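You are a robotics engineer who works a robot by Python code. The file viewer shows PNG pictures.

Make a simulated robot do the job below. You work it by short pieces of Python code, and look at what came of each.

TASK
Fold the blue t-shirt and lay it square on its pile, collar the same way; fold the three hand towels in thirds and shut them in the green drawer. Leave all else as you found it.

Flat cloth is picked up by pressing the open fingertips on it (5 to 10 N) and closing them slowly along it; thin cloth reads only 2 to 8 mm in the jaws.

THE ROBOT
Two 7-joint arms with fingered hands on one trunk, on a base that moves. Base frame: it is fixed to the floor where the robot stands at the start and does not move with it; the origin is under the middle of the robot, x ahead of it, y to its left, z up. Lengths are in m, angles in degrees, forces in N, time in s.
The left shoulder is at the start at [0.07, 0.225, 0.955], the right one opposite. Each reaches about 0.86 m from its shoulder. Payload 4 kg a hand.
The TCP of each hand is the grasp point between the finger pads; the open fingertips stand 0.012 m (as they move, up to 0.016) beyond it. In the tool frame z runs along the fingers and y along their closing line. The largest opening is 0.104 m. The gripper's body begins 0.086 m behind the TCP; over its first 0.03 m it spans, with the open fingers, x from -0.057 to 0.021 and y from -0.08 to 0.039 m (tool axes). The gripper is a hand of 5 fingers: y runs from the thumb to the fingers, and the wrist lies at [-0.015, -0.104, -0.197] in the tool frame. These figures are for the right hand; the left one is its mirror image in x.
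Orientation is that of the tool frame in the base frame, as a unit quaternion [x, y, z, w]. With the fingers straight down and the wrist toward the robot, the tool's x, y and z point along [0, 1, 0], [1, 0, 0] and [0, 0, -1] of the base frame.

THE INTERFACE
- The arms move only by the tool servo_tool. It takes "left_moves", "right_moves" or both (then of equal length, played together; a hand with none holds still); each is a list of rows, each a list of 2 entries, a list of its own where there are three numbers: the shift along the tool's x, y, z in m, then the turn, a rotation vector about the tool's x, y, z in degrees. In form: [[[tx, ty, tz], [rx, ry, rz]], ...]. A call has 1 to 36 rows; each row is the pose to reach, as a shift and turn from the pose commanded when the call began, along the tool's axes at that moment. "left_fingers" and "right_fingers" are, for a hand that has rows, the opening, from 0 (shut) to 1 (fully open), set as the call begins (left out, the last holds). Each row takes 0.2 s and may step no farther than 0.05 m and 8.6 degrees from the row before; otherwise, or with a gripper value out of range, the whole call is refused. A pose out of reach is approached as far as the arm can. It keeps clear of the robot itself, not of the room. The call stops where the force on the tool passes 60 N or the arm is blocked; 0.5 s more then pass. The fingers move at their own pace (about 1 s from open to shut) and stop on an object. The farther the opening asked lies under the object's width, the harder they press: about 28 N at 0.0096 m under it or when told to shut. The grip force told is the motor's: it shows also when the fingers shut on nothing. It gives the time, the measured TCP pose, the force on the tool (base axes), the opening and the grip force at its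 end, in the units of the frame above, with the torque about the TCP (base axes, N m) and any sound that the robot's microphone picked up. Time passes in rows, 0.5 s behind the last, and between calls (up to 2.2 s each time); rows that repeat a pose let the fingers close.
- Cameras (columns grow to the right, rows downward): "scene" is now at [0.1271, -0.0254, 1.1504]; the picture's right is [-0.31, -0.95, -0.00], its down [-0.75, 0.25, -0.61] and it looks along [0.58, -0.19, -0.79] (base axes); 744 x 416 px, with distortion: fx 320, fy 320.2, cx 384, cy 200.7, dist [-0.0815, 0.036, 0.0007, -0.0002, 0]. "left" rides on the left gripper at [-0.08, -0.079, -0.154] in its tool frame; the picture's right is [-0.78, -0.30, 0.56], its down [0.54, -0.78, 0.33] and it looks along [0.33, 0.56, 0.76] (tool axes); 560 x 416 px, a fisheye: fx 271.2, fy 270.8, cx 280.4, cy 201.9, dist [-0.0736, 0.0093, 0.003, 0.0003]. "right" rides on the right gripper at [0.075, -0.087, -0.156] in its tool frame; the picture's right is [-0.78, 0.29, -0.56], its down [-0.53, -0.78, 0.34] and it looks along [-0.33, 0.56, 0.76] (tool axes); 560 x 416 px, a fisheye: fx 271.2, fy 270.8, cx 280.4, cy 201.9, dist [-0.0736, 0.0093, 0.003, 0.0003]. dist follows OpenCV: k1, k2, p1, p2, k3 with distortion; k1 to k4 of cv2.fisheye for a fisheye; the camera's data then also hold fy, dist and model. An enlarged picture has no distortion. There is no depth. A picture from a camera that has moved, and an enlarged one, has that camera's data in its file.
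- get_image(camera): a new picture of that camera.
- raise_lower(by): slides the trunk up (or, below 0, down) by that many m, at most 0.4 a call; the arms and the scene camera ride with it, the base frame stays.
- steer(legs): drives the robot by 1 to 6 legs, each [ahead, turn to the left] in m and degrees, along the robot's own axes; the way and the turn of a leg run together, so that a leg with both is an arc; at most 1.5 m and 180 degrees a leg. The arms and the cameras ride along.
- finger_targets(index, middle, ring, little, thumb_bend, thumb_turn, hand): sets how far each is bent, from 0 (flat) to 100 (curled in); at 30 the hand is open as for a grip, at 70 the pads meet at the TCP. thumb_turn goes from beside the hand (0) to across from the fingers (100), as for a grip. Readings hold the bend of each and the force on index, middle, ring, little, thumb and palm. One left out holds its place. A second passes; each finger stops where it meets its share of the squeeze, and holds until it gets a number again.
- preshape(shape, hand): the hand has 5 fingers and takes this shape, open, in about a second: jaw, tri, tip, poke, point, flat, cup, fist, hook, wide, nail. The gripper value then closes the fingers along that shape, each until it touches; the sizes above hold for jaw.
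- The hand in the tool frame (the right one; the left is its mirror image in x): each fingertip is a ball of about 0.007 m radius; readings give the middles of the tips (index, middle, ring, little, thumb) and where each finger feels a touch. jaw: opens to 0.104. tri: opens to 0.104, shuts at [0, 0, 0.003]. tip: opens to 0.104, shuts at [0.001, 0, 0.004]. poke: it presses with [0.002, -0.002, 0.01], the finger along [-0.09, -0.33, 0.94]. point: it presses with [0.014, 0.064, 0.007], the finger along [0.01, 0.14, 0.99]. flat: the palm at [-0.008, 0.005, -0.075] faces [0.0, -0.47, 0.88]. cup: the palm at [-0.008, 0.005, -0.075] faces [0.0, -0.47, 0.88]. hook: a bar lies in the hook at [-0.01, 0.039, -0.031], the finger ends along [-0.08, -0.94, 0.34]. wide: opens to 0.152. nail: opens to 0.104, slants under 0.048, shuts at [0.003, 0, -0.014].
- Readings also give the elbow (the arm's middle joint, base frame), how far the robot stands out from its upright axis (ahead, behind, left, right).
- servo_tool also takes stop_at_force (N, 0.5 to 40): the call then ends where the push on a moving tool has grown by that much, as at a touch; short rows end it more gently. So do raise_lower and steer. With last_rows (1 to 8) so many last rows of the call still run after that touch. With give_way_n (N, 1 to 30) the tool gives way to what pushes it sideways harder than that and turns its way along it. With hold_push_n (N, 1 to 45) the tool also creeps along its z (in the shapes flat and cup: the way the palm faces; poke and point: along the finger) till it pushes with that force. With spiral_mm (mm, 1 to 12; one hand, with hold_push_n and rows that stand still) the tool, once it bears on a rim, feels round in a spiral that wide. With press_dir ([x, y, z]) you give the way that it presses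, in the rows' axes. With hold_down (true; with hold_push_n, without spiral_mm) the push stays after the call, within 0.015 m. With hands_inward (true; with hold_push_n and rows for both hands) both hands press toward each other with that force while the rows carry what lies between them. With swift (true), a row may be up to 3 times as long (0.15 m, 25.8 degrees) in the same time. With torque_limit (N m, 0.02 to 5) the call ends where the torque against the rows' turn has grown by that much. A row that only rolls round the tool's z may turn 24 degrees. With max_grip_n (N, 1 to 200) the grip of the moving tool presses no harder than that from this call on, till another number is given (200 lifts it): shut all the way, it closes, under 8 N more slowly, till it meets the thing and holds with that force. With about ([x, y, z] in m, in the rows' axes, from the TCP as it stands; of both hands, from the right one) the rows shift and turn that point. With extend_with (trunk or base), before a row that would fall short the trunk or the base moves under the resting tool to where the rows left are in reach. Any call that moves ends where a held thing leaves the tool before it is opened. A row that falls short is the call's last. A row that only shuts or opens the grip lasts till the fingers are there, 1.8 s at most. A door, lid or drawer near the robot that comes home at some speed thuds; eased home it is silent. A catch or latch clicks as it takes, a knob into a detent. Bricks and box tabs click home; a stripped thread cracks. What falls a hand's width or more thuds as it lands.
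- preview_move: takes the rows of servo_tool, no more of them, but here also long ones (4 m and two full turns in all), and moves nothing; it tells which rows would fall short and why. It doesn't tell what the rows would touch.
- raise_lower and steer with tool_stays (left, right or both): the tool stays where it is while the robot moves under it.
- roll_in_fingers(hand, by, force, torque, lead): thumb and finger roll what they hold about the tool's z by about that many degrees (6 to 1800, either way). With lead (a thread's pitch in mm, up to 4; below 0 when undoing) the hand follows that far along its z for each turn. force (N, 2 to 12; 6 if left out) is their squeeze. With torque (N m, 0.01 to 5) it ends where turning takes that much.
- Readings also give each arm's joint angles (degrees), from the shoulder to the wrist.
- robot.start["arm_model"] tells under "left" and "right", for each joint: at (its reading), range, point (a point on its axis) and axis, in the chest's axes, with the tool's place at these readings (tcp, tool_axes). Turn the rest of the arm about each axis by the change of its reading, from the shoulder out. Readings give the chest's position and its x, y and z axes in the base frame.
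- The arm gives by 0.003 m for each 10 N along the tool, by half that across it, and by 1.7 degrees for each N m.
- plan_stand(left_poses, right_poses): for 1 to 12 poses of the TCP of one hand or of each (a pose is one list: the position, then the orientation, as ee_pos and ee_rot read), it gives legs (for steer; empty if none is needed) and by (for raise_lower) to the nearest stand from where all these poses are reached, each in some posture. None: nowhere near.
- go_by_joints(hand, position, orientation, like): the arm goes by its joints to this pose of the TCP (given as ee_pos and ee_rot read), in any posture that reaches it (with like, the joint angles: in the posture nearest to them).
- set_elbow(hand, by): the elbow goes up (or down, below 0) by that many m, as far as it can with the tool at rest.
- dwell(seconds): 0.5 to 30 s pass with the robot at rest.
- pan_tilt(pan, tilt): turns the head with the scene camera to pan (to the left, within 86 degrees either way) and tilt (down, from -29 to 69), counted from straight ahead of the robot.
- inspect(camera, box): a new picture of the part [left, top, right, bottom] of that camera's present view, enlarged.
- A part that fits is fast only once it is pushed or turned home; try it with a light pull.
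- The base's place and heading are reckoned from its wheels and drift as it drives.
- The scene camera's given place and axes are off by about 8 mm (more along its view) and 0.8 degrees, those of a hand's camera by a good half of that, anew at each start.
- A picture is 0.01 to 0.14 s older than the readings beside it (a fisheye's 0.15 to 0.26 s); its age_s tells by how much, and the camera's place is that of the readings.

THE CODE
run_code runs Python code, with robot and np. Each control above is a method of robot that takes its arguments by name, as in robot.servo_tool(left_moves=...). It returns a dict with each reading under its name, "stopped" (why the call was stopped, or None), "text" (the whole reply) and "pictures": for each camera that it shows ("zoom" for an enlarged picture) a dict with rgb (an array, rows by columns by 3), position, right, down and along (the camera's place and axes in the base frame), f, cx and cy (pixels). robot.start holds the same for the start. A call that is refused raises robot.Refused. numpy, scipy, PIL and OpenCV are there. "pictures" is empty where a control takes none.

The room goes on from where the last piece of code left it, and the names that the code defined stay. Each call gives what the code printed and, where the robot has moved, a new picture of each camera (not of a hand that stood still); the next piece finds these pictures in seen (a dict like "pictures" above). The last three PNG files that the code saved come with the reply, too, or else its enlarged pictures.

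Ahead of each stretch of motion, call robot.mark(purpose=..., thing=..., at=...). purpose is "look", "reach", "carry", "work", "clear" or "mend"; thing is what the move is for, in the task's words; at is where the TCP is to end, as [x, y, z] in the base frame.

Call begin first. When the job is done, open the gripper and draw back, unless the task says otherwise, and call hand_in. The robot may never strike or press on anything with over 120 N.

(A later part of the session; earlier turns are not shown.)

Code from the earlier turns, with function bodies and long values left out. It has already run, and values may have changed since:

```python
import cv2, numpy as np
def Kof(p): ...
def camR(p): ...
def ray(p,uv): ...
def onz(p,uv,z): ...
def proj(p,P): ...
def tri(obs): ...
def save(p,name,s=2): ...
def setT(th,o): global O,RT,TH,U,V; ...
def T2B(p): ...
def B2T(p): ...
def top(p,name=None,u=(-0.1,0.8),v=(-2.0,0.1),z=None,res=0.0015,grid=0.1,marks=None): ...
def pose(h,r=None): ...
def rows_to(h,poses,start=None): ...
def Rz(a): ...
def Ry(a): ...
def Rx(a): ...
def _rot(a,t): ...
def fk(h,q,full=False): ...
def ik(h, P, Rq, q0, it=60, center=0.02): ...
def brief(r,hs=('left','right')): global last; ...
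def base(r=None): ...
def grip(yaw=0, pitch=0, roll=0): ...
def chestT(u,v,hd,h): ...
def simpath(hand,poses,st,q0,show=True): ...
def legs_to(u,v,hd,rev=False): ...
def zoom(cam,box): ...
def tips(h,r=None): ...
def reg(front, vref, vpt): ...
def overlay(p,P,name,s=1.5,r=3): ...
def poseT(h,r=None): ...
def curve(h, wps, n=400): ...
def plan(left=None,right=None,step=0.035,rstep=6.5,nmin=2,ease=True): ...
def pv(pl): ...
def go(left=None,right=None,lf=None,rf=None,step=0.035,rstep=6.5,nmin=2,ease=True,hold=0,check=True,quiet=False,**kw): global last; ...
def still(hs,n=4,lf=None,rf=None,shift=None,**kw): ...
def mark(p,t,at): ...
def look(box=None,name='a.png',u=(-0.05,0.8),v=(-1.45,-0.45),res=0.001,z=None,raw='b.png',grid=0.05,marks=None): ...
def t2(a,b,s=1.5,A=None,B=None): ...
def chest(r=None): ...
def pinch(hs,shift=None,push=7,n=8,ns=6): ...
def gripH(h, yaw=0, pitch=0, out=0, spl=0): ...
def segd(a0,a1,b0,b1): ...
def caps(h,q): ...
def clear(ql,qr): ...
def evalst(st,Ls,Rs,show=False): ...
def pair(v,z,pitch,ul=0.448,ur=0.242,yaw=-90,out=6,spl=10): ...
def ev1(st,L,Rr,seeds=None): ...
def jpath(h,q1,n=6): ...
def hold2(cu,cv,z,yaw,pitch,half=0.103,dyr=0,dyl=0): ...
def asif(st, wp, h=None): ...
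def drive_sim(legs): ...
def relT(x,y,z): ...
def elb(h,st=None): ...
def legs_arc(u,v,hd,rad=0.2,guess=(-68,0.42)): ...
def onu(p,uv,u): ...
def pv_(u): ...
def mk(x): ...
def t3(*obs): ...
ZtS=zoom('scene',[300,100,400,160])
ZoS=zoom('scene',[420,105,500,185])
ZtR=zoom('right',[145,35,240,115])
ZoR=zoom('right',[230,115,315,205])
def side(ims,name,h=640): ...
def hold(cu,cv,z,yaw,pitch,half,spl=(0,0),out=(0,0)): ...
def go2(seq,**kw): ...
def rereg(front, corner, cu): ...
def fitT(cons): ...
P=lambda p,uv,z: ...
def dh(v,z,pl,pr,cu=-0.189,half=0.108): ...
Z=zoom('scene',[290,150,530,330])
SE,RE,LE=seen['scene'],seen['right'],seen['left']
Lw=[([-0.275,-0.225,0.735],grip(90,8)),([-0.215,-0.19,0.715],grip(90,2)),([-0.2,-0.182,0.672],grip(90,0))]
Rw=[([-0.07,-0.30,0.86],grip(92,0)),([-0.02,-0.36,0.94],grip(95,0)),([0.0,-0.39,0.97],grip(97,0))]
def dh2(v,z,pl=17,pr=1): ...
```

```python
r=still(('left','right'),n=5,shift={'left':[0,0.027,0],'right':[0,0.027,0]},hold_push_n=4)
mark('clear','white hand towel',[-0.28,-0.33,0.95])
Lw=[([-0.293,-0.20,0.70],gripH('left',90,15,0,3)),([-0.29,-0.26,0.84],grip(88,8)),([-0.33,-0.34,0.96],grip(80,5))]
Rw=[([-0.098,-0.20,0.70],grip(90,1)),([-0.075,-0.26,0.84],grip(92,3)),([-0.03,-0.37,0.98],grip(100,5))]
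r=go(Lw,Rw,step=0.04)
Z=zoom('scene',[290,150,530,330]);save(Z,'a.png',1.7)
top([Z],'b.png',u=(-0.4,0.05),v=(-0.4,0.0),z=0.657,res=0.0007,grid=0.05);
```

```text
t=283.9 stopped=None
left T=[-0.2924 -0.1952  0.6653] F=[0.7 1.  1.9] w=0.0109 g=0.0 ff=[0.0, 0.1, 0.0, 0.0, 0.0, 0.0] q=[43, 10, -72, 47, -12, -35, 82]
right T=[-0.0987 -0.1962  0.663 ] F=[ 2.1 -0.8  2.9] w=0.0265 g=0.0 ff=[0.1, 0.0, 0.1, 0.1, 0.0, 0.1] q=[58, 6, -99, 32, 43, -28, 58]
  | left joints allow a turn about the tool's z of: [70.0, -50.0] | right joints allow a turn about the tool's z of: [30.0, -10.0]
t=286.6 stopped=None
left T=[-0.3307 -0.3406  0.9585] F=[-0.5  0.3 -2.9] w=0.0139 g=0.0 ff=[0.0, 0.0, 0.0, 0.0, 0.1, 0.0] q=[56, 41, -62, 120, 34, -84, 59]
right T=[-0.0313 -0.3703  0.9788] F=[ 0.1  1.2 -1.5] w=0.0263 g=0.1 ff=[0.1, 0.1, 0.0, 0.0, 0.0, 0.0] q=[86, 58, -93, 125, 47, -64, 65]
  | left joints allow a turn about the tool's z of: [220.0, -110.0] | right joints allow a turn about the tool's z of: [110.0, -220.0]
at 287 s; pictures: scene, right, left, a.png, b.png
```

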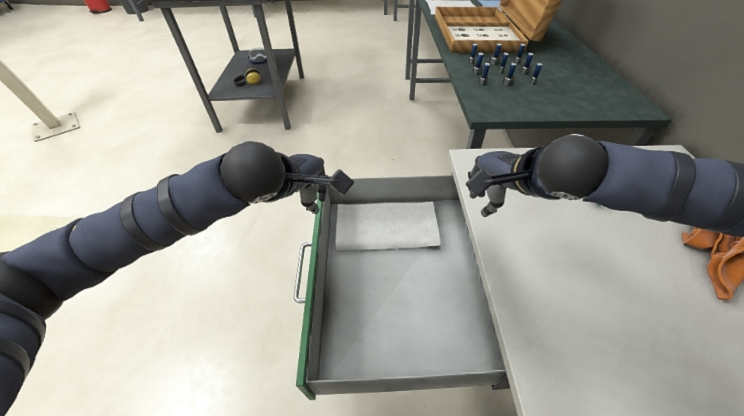

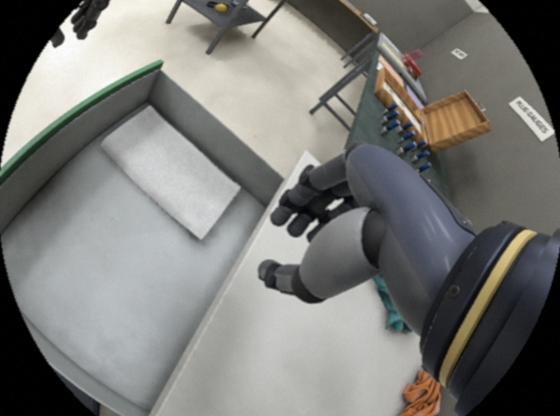

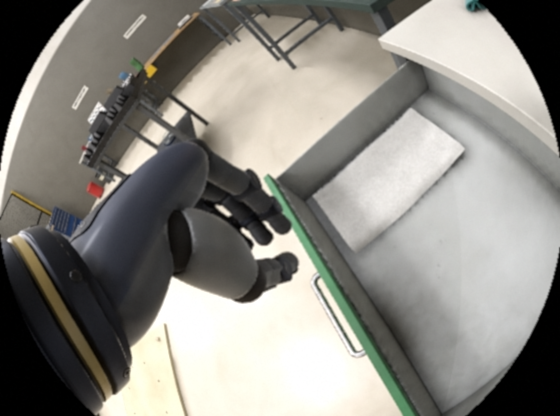

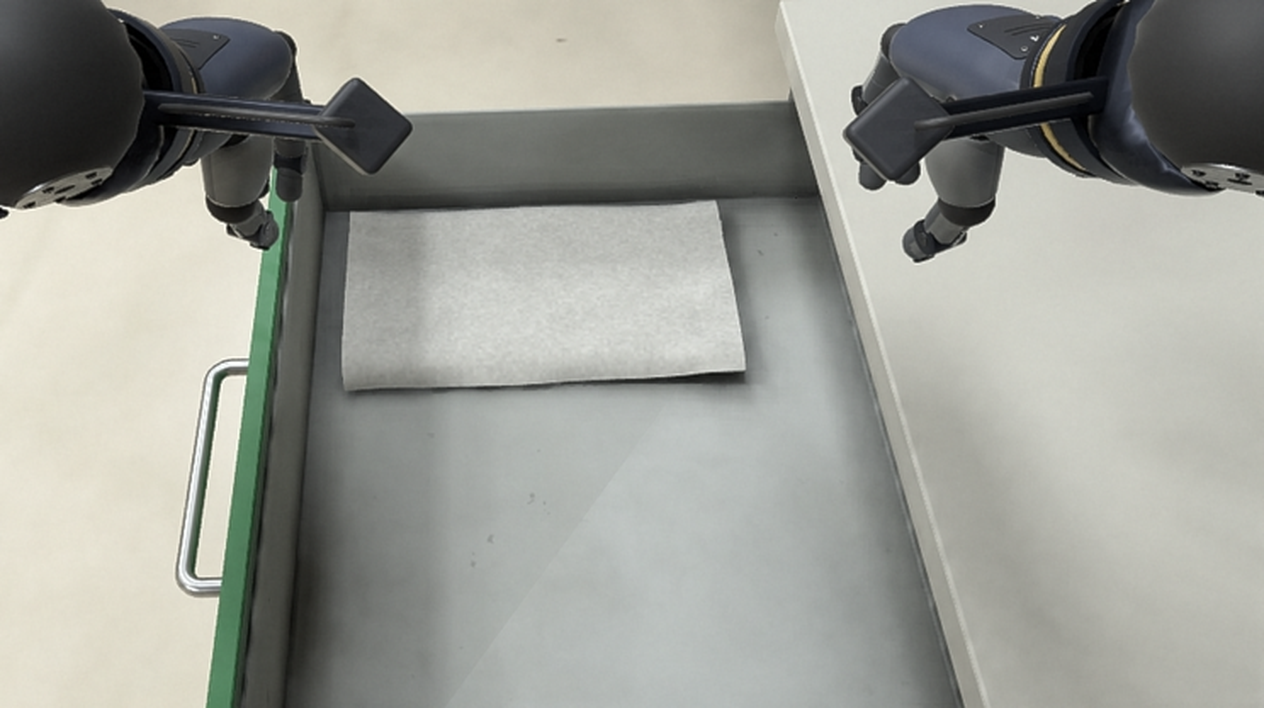

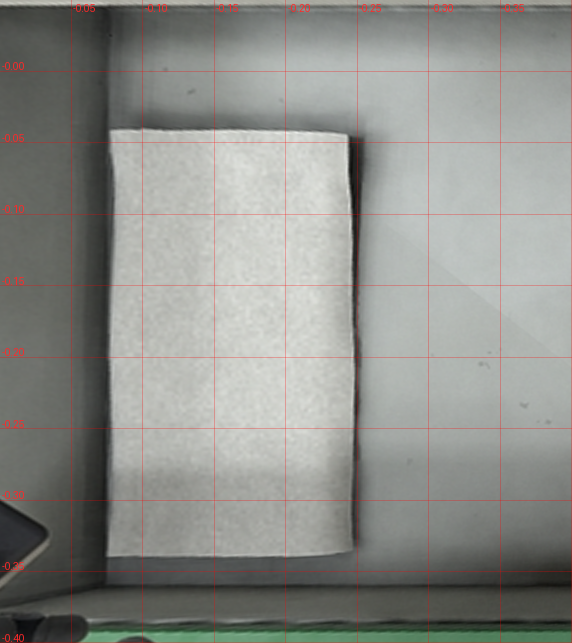

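```python
def ts(A,B,a,b,offs=((0,1.34293),(999,1.0))):
    X,e=tri([(A,(np.array(a)-[offs[0][0],0])/offs[0][1]),(B,(np.array(b)-[offs[1][0],0])/offs[1][1])]);return B2T(X).round(3),max(e)
eo=[((585,500),(1128,505)),((472,305),(1197,298)),((425,165),(1258,160)),((352,316),(1122,230)),((326,265),(1148,184))]
Q=[ts(ZoS,ZoR,a,b) for a,b in eo]
for q in Q: print(q)
print('len',sum(np.linalg.norm(Q[i][0]-Q[i+1][0]) for i in range(len(Q)-1)))
print('other',ts(ZoS,ZoR,(612,470),(1178,495)),ts(ZoS,ZoR,(467,87),(1380,178)),ts(ZoS,ZoR,(306,182),(1207,128)))
et=[((337,437),(1192,280)),((140,480),(1093,225)),((228,447),(1140,240)),((270,490),(1160,290)),((550,355),(1338,330)),((440,470),(1232,355)),((630,440),(1335,420)),((660,335),(1372,392)),((726,498),(1338,475))]
Q=[ts(ZtS,ZtR,a,b) for a,b in et]
for q in Q: print(q)
print('len',sum(np.linalg.norm(Q[i][0]-Q[i+1][0]) for i in range(len(Q)-1)))
print(ts(ZtS,ZtR,(255,195),(1293,212)))
```

```text
(array([ 0.477, -0.485,  0.796]), 0.0026)
(array([ 0.51 , -0.396,  0.823]), 0.0044)
(array([ 0.521, -0.353,  0.865]), 0.0049)
(array([ 0.498, -0.346,  0.796]), 0.0032)
(array([ 0.515, -0.316,  0.797]), 0.0033)
len 0.26735767404581096
other (array([ 0.493, -0.484,  0.804]), 0.0006) (array([ 0.627, -0.3  ,  0.831]), 0.0032) (array([ 0.554, -0.27 ,  0.799]), 0.003)
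(array([ 0.252, -0.143,  0.823]), 0.0038)
(array([ 0.206, -0.097,  0.801]), 0.0062)
(array([ 0.227, -0.12 ,  0.818]), 0.0048)
(array([ 0.243, -0.114,  0.789]), 0.0041)
(array([ 0.323, -0.166,  0.84 ]), 0.0037)
(array([ 0.282, -0.155,  0.798]), 0.0056)
(array([ 0.339, -0.183,  0.8  ]), 0.002)
(array([ 0.351, -0.186,  0.834]), 0.0049)
(array([ 0.341, -0.228,  0.799]), 0.0038)
len 0.4610175055451763
(array([ 0.312, -0.018,  0.821]), 0.0056)
at 287 s; pictures: none, as the robot has not moved
```

```python
S=robot.get_image(camera='scene')['pictures']['scene']
L=robot.get_image(camera='left')['pictures']['left']
Rr=robot.get_image(camera='right')['pictures']['right']
save(S,'a.png',1.8); side([L,Rr],'b.png',620)
print(base(), B2T(S['position']))
```

```text
[-0.2323 -0.8784 87.2856] [-0.2267 -0.7409  1.4076]
at 287 s; pictures: a.png, b.png
```

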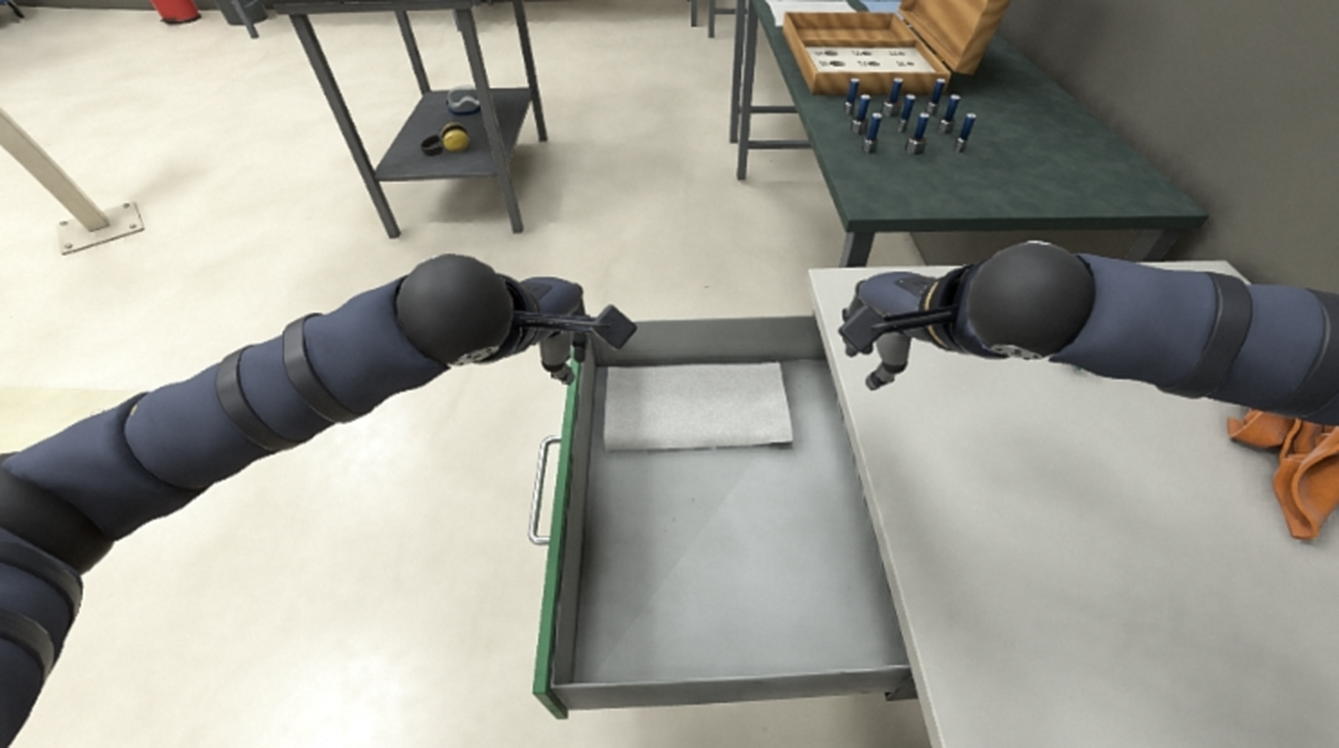

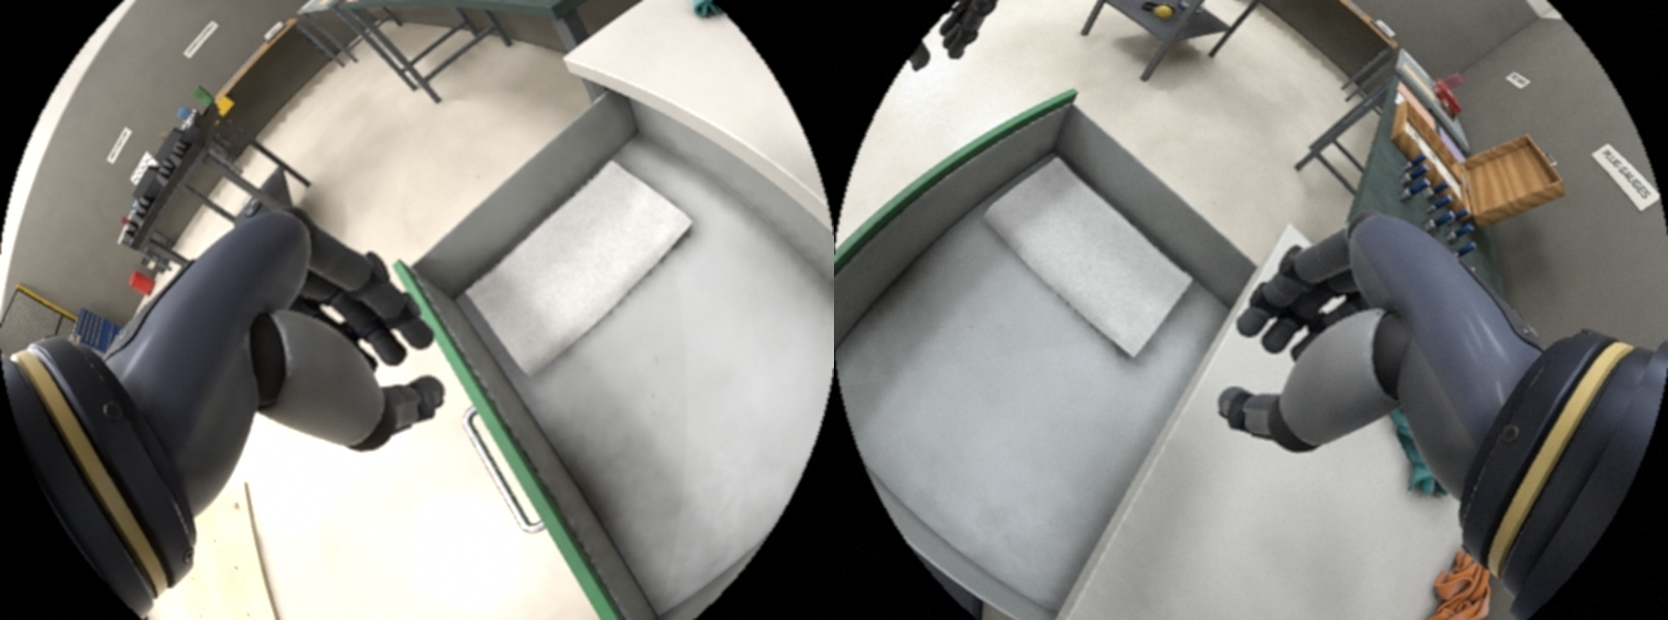

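```python
mark('look','orange hand towel',poseT('right')[0])
r=robot.pan_tilt(pan=-58,tilt=44); last=r
S=robot.get_image(camera='scene')['pictures']['scene']; save(S,'c.png',1.6)
c=proj(S,T2B([[0.44,-0.55,0.8],[0.44,-0.22,0.8],[0.72,-0.22,0.88],[0.72,-0.55,0.88]]));print(c)
Z=zoom('scene',[c[:,0].min(),c[:,1].min(),c[:,0].max(),c[:,1].max()]); save(Z,'b.png',1.7); print(Z['rgb'].shape)
top([S,Z],'a.png',u=(0.35,0.76),v=(-0.6,-0.15),res=0.0005,grid=0.05);
Zo1=Z;So1=S
```

```text
[[415.5902 201.3966]
 [319.7779 165.3414]
 [365.8689 104.5346]
 [455.1022 129.1305]]
(417, 744, 3)
at 288 s; pictures: scene, c.png, b.png, a.png
```

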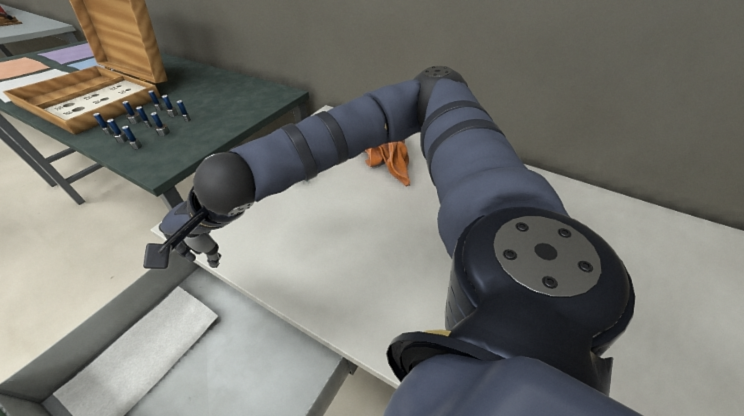

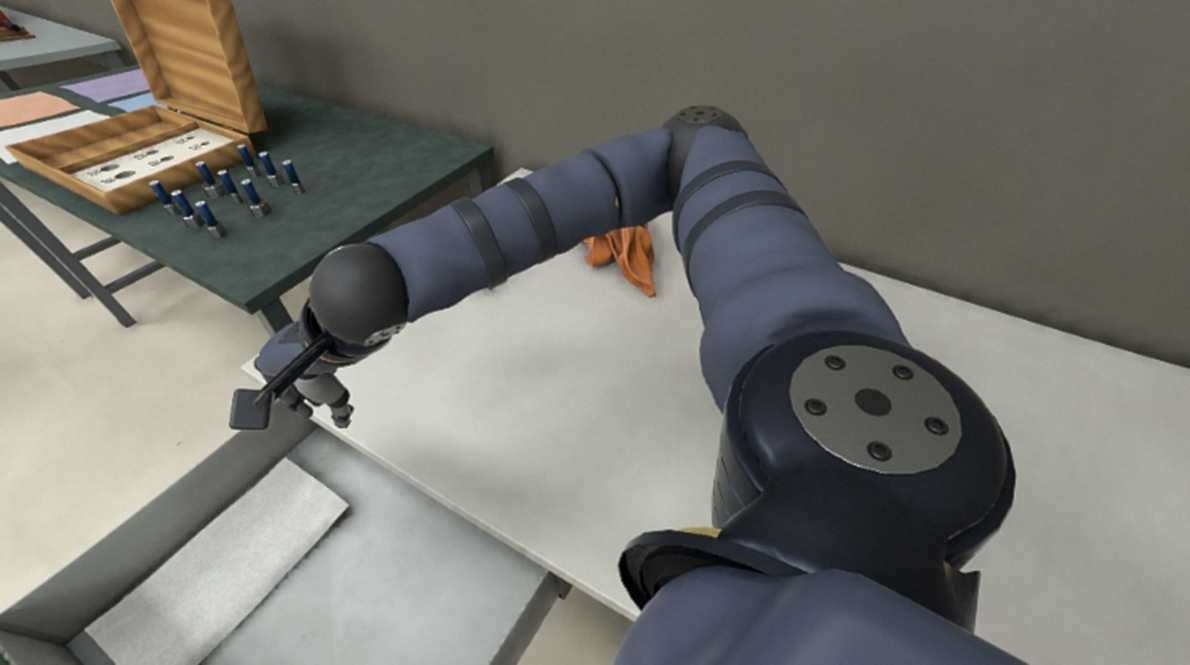

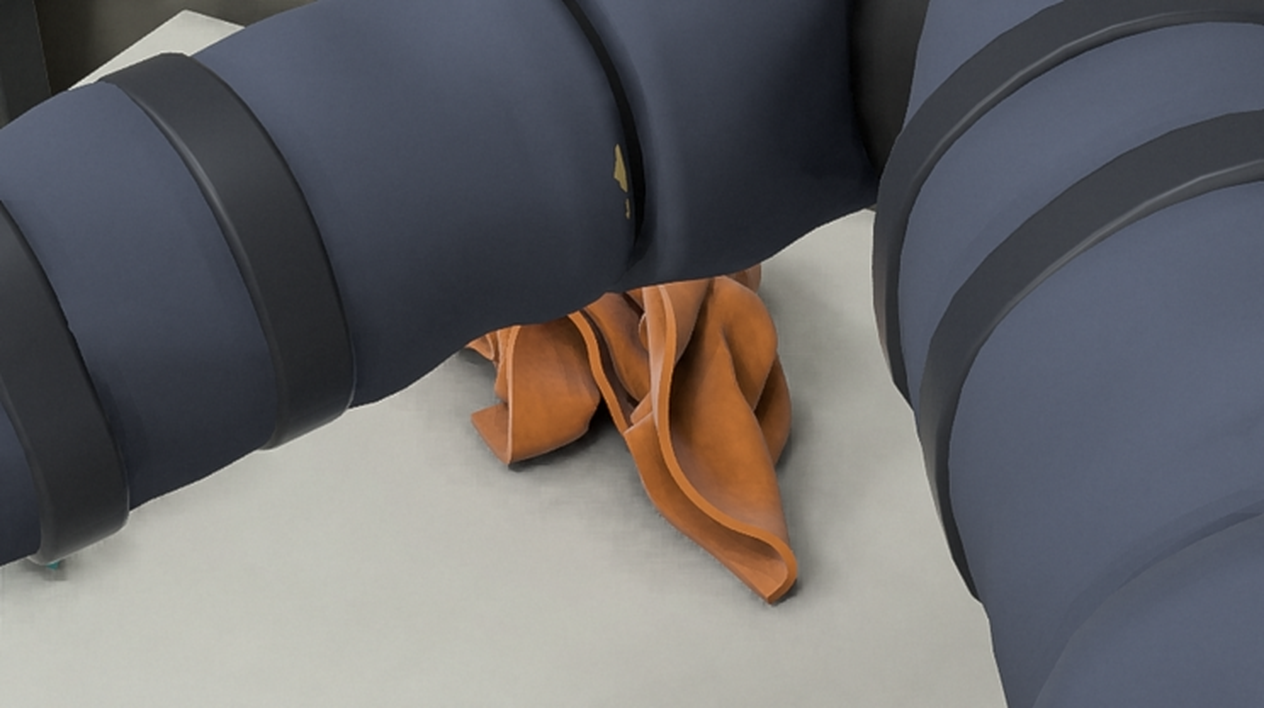

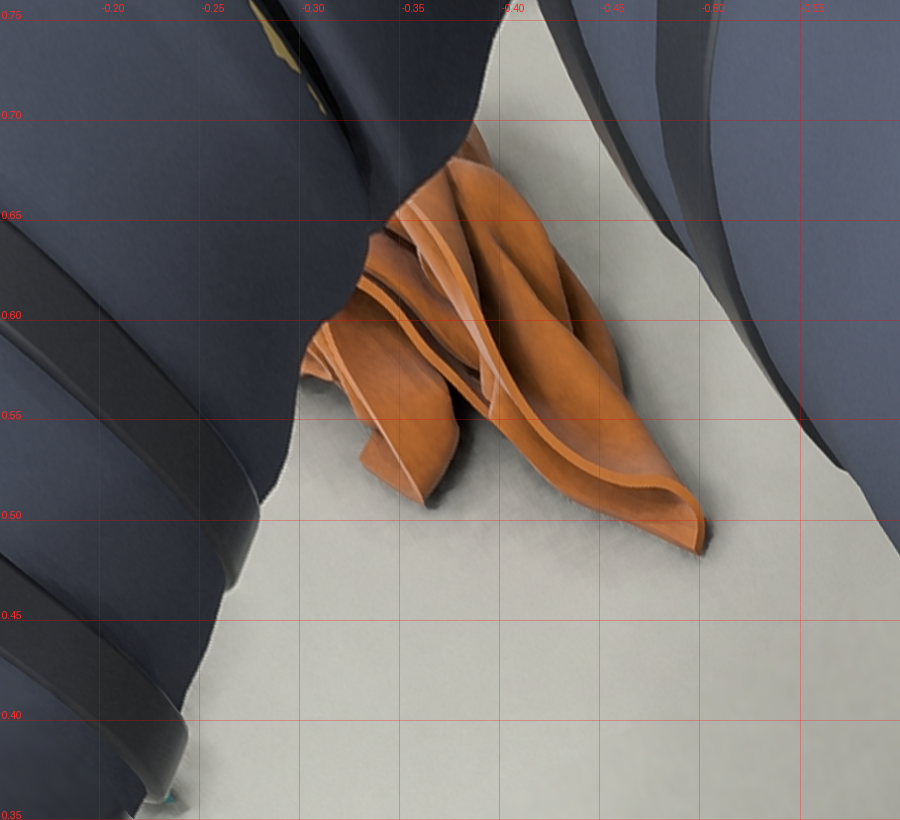

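```python
st=(*base(),chest()[0][2]-0.9549)
q0=last['right_joint angles']
for yw in (-10,-25,-40):
    print('yaw',yw)
    pl=plan(None,[([0.25,-0.43,0.97],grip(40,4)),([0.46,-0.485,0.91],grip(yw+5,3)),([0.495,-0.49,0.815],grip(yw,3))])
    o=simpath('right',[(B2T(p),q) for p,q in pl['right']],st,q0,show=False)
    for k in (4,9,14,len(o)-1): print(o[k][0].round(),round(o[k][1],4))
    print(pv(pl))
print(B2T(P(Zo1,(772/1.7,600/1.7),0.802)), B2T(P(Zo1,(472/1.7,420/1.7),0.802)))
```

```text
yaw -10
[ 79.  74. -86. 128.  43. -75.  78.] 0.0
[ 76.  85. -85. 120.  44. -81.  90.] 0.0
[ 69.  88. -83.  97.  47. -80. 100.] 0.0
[ 52.  76. -79.  70.  47. -70. 109.] 0.0
['every row is in reach']
yaw -25
[ 78.  75. -86. 128.  43. -74.  76.] 0.0
[ 77.  85. -85. 121.  43. -81.  90.] 0.0
[ 74.  86. -85. 104.  46. -87. 102.] 0.0
[ 57.  71. -82.  62.  52. -78. 116.] 0.0
['every row is in reach']
yaw -40
[ 78.  76. -85. 128.  43. -73.  76.] 0.0
[ 76.  85. -85. 120.  43. -82.  90.] 0.0
[ 75.  84. -84. 106.  47. -91. 105.] 0.0
[ 63.  65. -87.  51.  58. -84. 122.] 0.0
['every row is in reach']
[ 0.4831 -0.5002  0.802 ] [ 0.5253 -0.3334  0.802 ]
at 288 s; pictures: scene
```

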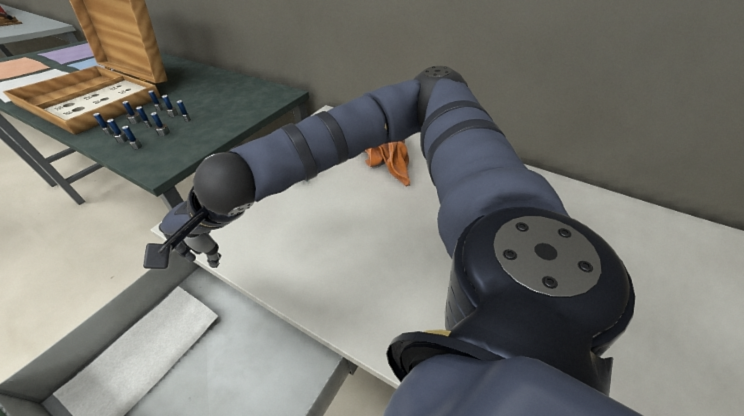

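```python
mark('reach','orange hand towel',[0.495,-0.488,0.815])
go(None,[([0.25,-0.43,0.97],grip(40,4)),([0.44,-0.478,0.925],grip(-15,3)),([0.485,-0.486,0.875],grip(-25,3))],rf=0.55,step=0.04,rstep=7.8)
S=robot.get_image(camera='scene')['pictures']['scene']; Rr=robot.get_image(camera='right')['pictures']['right']
c=proj(Rr,T2B([[0.49,-0.47,0.81]]))[0]; print(c)
ZR=zoom('right',[c[0]-110,c[1]-82,c[0]+110,c[1]+82])
c=proj(S,T2B([[0.5,-0.44,0.84]]))[0]
ZS=zoom('scene',[c[0]-66,c[1]-37,c[0]+66,c[1]+37])
print(side([ZS,ZR],'b.png',560))
top([ZR],'a.png',u=(0.4,0.65),v=(-0.58,-0.28),res=0.0004,grid=0.05,marks=B2T(tips('right')));
```

```text
t=293.0 stopped=None
right T=[ 0.4859 -0.4826  0.8734] F=[ 7.4 -2.5  2. ] w=0.0551 g=0.1 ff=[0.1, 0.0, 0.1, 0.0, 0.0, 0.0] q=[75, 75, -97, 70, 56, -84, 116]
  | right joints allow a turn about the tool's z of: [50.0, -80.0]
[224.9298 253.3035]
[(0, 1.3429256594724222), (999, 1.0)]
Traceback (most recent call last):
  File "code117", line 9, in <module>
    top([ZR],'a.png',u=(0.4,0.65),v=(-0.58,-0.28),res=0.0004,grid=0.05,marks=B2T(tips('right')));
    ~~~^^^^^^^^^^^^^^^^^^^^^^^^^^^^^^^^^^^^^^^^^^^^^^^^^^^^^^^^^^^^^^^^^^^^^^^^^^^^^^^^^^^^^^^^^
  File "code5", line 28, in top
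    for m in (marks or []):
              ^^^^^^^^^^^
ValueError: The truth value of an array with more than one element is ambiguous. Use a.any() or a.all()
at 293 s; pictures: scene, right, b.png
```

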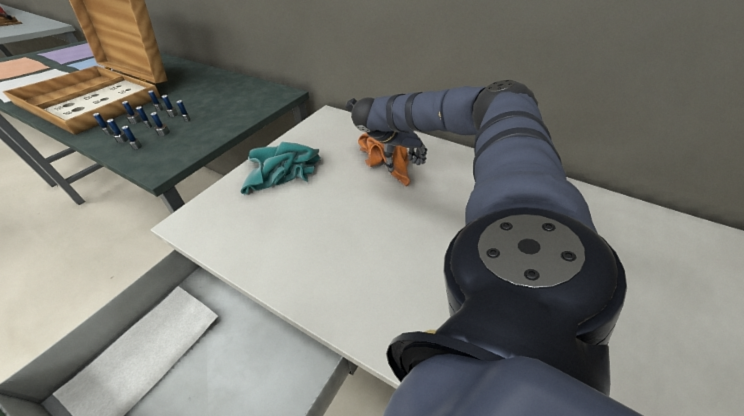

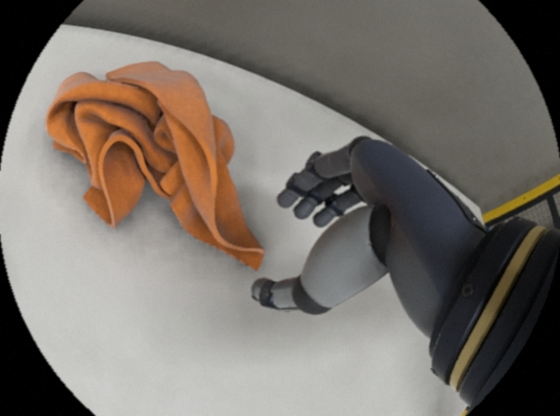

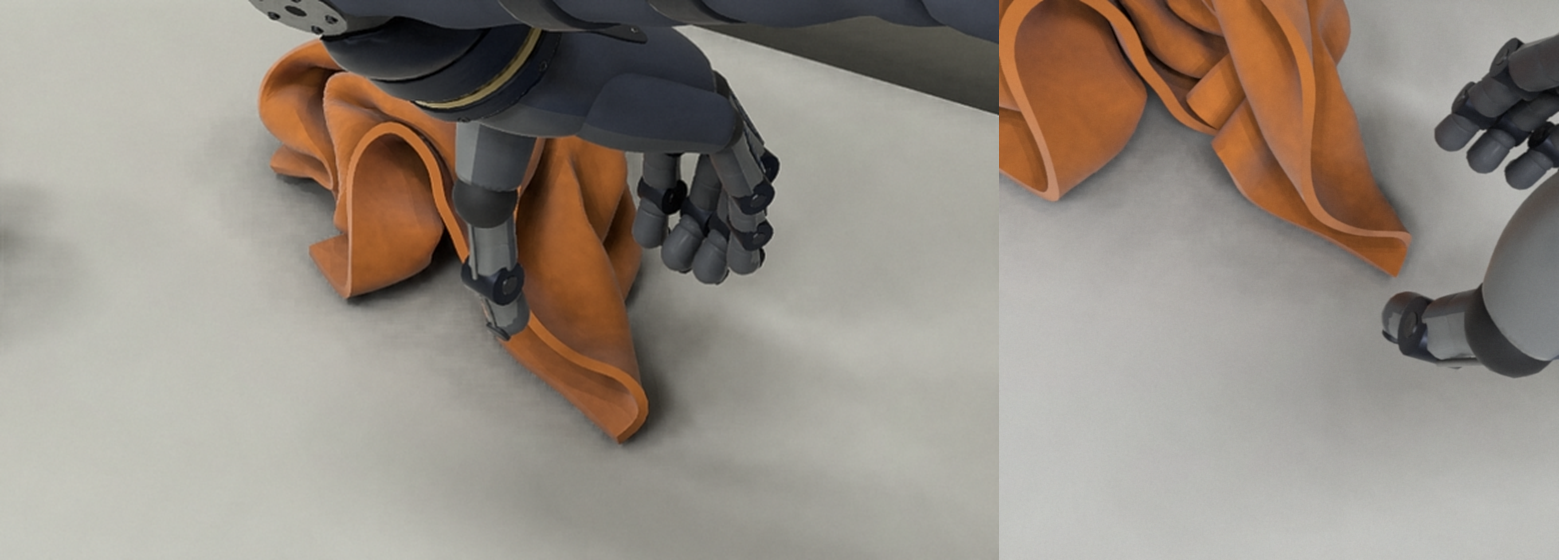

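```python
print('corner',ts(ZS,ZR,(622,441),(1397,276)), B2T(P(ZR,(398,276),0.801)), B2T(P(ZS,(622/1.3429,441/1.3429),0.801)))
print('loop',ts(ZS,ZR,(643,395),(1409,235)))
print('O2 fold',ts(ZS,ZR,(349,299),(1056,201)))
print('arch',ts(ZS,ZR,(393,124),(1050,0)))
top([ZR],'a.png',u=(0.4,0.65),v=(-0.58,-0.28),res=0.0004,grid=0.05,marks=list(B2T(tips('right'))));
Zt1=zoom('scene',[232,122,332,210]); save(Zt1,'c.png',1.7)
ZO=zoom('right',[40,50,280,280]); save(ZO,'b.png',1.8)
```

```text
corner (array([ 0.477, -0.503,  0.807]), 0.0003) [ 0.4782 -0.5075  0.801 ] [ 0.483  -0.5005  0.801 ]
loop (array([ 0.493, -0.504,  0.819]), 0.0004)
O2 fold (array([ 0.496, -0.372,  0.813]), 0.0016)
arch (array([ 0.538, -0.366,  0.868]), 0.0022)
at 293 s; pictures: a.png, c.png, b.png
```

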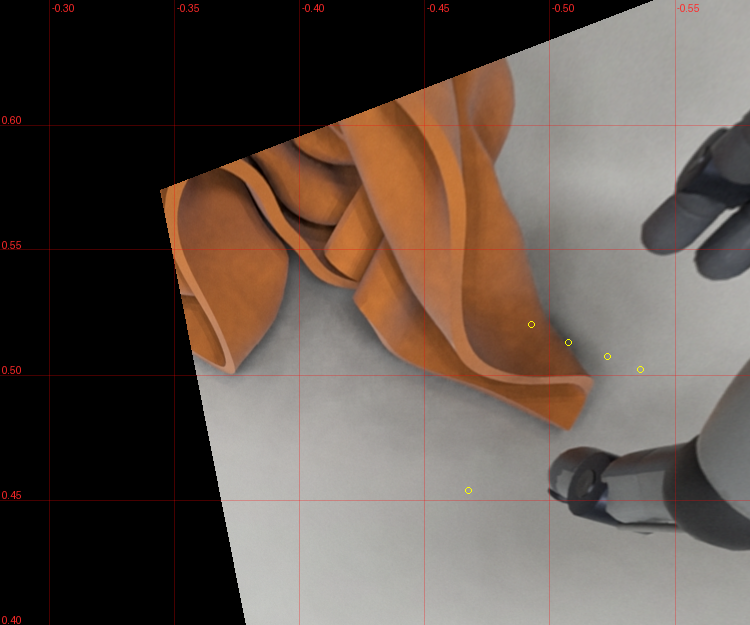

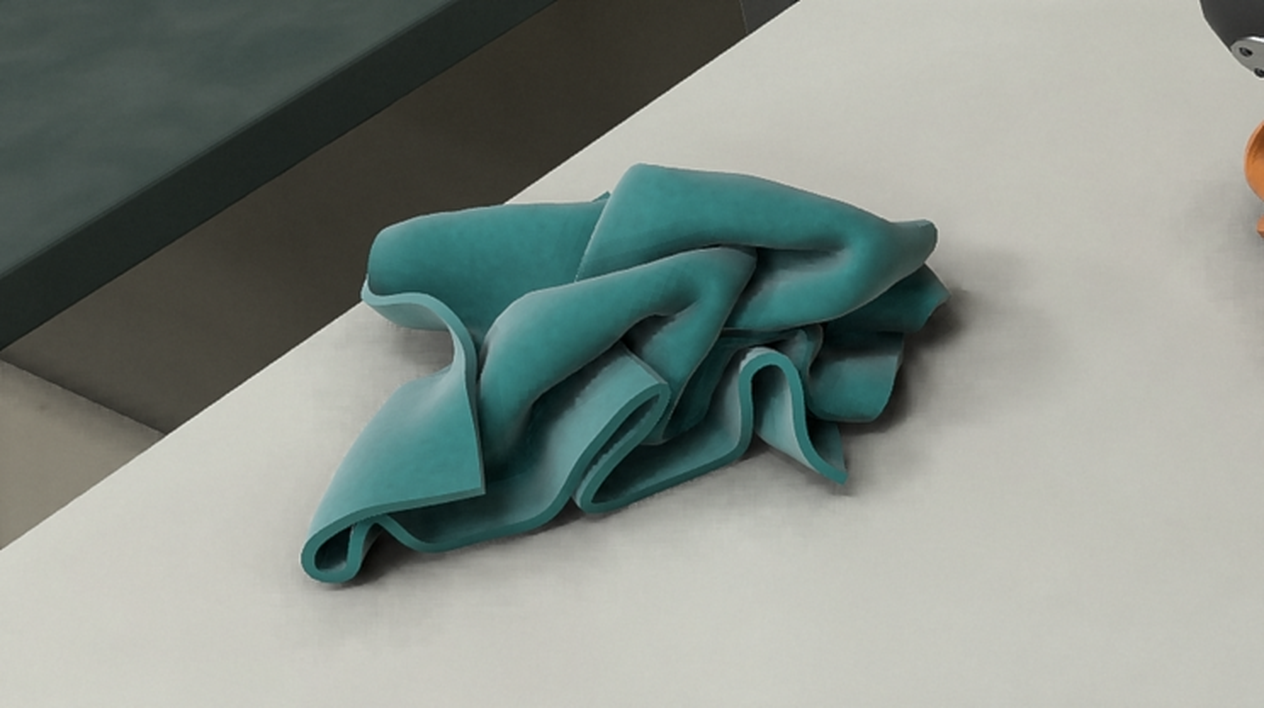

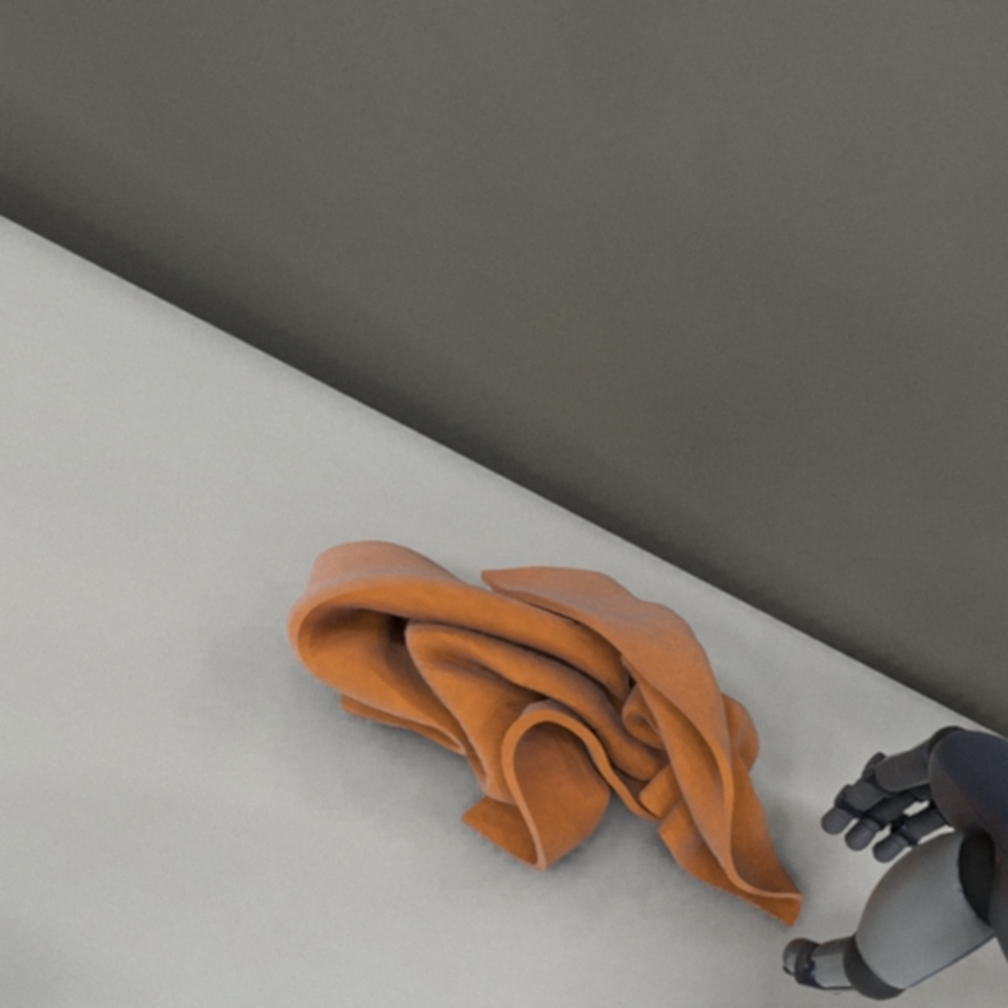

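```python
print(ZO['rgb'].shape)
for z in (0.85,0.865,0.88):
    print(z,B2T(P(ZO,(483/1.8,573/1.8),z)).round(3))
pts=[(793,922,0.803),(800,897,0.819),(760,888,0.825),(730,865,0.835),(728,800,0.85),(715,745,0.865),(670,690,0.875),(610,640,0.875),(540,605,0.87),(483,580,0.865)]
X=np.array([B2T(P(ZO,(x/1.8,y/1.8),z)) for x,y,z in pts]);print(X.round(3),np.linalg.norm(np.diff(X,axis=0),axis=1).sum())
Z2=zoom('right',[120,50,250,150]); save(Z2,'b.png',1.8)
pics=[k for k,v in globals().items() if isinstance(v,dict) and 'rgb' in v]; print(pics)
```

```text
(560, 560, 3)
0.85 [ 0.615 -0.331  0.85 ]
0.865 [ 0.599 -0.335  0.865]
0.88 [ 0.583 -0.339  0.88 ]
[[ 0.48  -0.506  0.803]
 [ 0.492 -0.502  0.819]
 [ 0.494 -0.473  0.825]
 [ 0.502 -0.451  0.835]
 [ 0.531 -0.443  0.85 ]
 [ 0.551 -0.43   0.865]
 [ 0.565 -0.406  0.875]
 [ 0.58  -0.381  0.875]
 [ 0.589 -0.355  0.87 ]
 [ 0.596 -0.336  0.865]] 0.24536659772498662
['S1', 'Z1', 'Z2', 'sc', 'S2', 'R2', 'L2', 'S3', 'R3', 'L3', 'Za', 'Zb', 'Zc', 'Zd', 'Sx', 'S', 'Z', 'L', 'Rr', 'S4', 'R4', 'L4', 'ZP1', 'ZP2', 'ZP3', 'S5', 'S6', 'R6', 'L6', 'ZPile', 'S7', 'R7', 'L7', 'Z3', 'S8', 'R8', 'L8', 'S9', 'Zw', 'Zw2', 'SA', 'RA', 'LA', 'ZL', 'ZtS', 'ZoS', 'ZtR', 'ZoR', 'LB', 'SB', 'RB', 'SD', 'SE', 'RE', 'LE', 'Zo1', 'So1', 'ZR', 'ZS', 'Zt1', 'ZO']
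at 293 s; pictures: b.png
```

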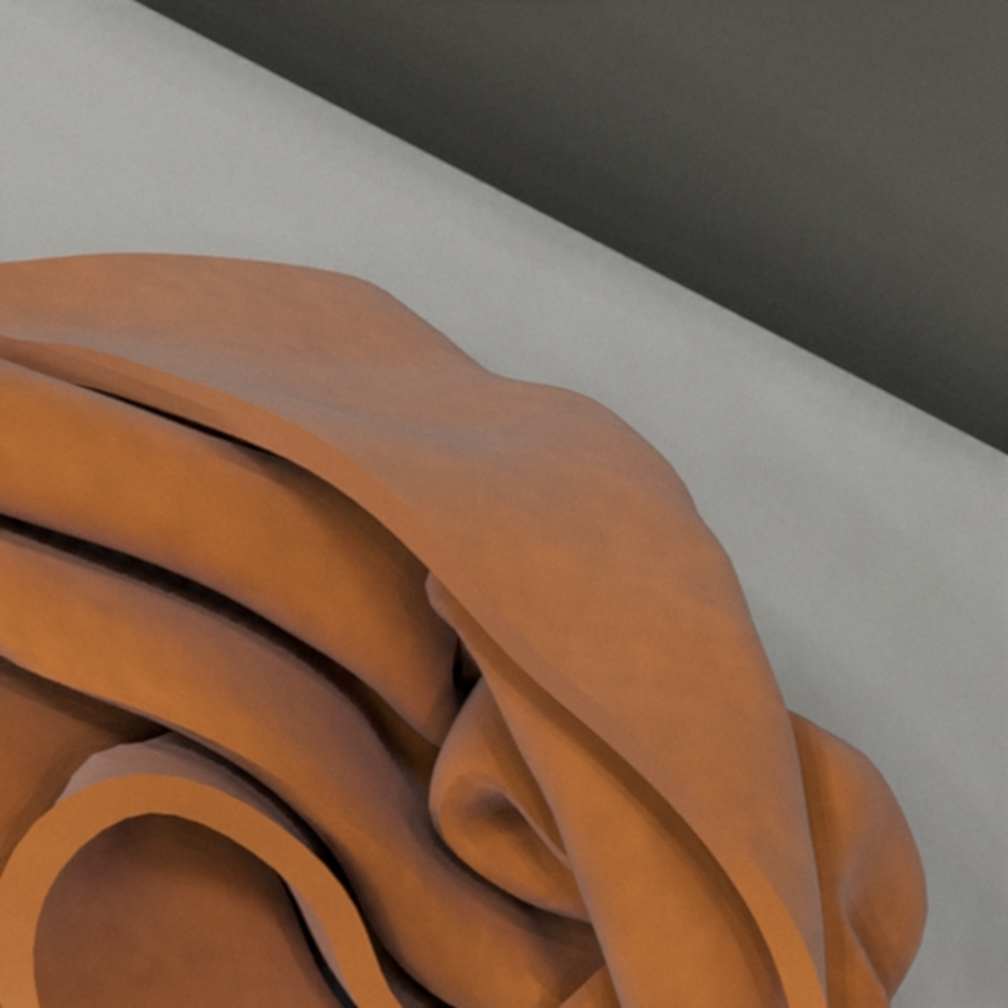

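```python
go(None,[([0.491,-0.492,0.819],grip(-22,3))],rf=0.48,step=0.025)
last=still(['right'],n=5,hold_push_n=5)
print(B2T(tips('right')).round(3))
ZR=zoom('right',[190,170,390,320]); save(ZR,'b.png',1.3)
```

```text
t=294.3 stopped=None
right T=[ 0.4908 -0.492   0.8197] F=[ 8.1 -3.5  2.4] w=0.0497 g=0.1 ff=[0.0, 0.0, 0.0, 0.0, 0.0, 0.1] q=[68, 73, -98, 66, 56, -75, 117]
  | right joints allow a turn about the tool's z of: [50.0, -70.0]
t=295.5 stopped=None
right T=[ 0.4906 -0.4921  0.8164] F=[ 8.2 -2.9  2. ] w=0.0497 g=0.1 ff=[0.0, 0.1, 0.1, 0.1, 0.0, 0.1] q=[68, 73, -98, 66, 56, -75, 118]
  | right joints allow a turn about the tool's z of: [50.0, -70.0]
[[ 0.522 -0.498  0.814]
 [ 0.516 -0.515  0.814]
 [ 0.51  -0.53   0.818]
 [ 0.506 -0.545  0.83 ]
 [ 0.46  -0.479  0.811]]
at 296 s; pictures: scene, right, b.png
```

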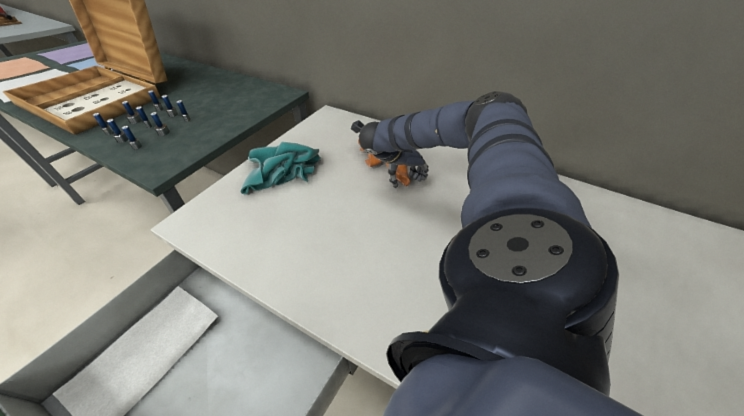

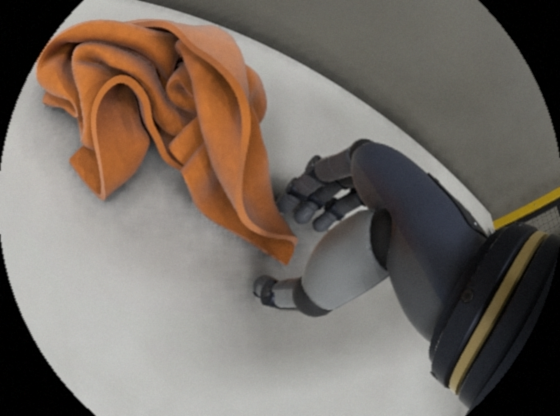

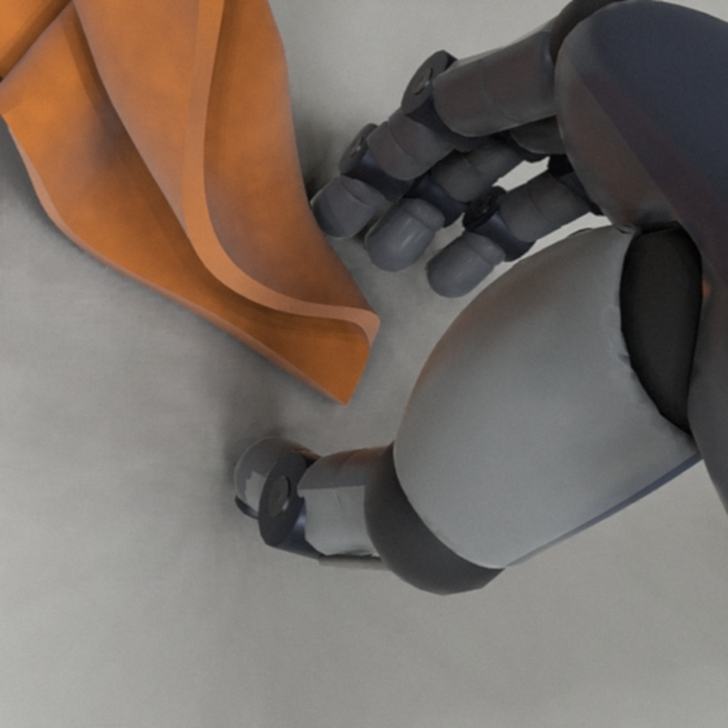

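```python
last=pinch(['right'],shift={'right':[0.002,0.001,0]},push=5)
ZR=zoom('right',[190,170,390,320]); save(ZR,'b.png',1.3)
ZS=zoom('scene',[350,130,450,200]); save(ZS,'a.png',1.3)
```

```text
t=299.5 stopped=None
right T=[ 0.4921 -0.4914  0.8142] F=[ 6.7 -3.6  5.4] w=0.0000 g=7.0 ff=[0.0, 0.0, 0.0, 0.1, 0.0, 0.0] q=[68, 72, -98, 65, 56, -74, 117]
  | right joints allow a turn about the tool's z of: [40.0, -70.0]
at 300 s; pictures: scene, right, b.png, a.png
```

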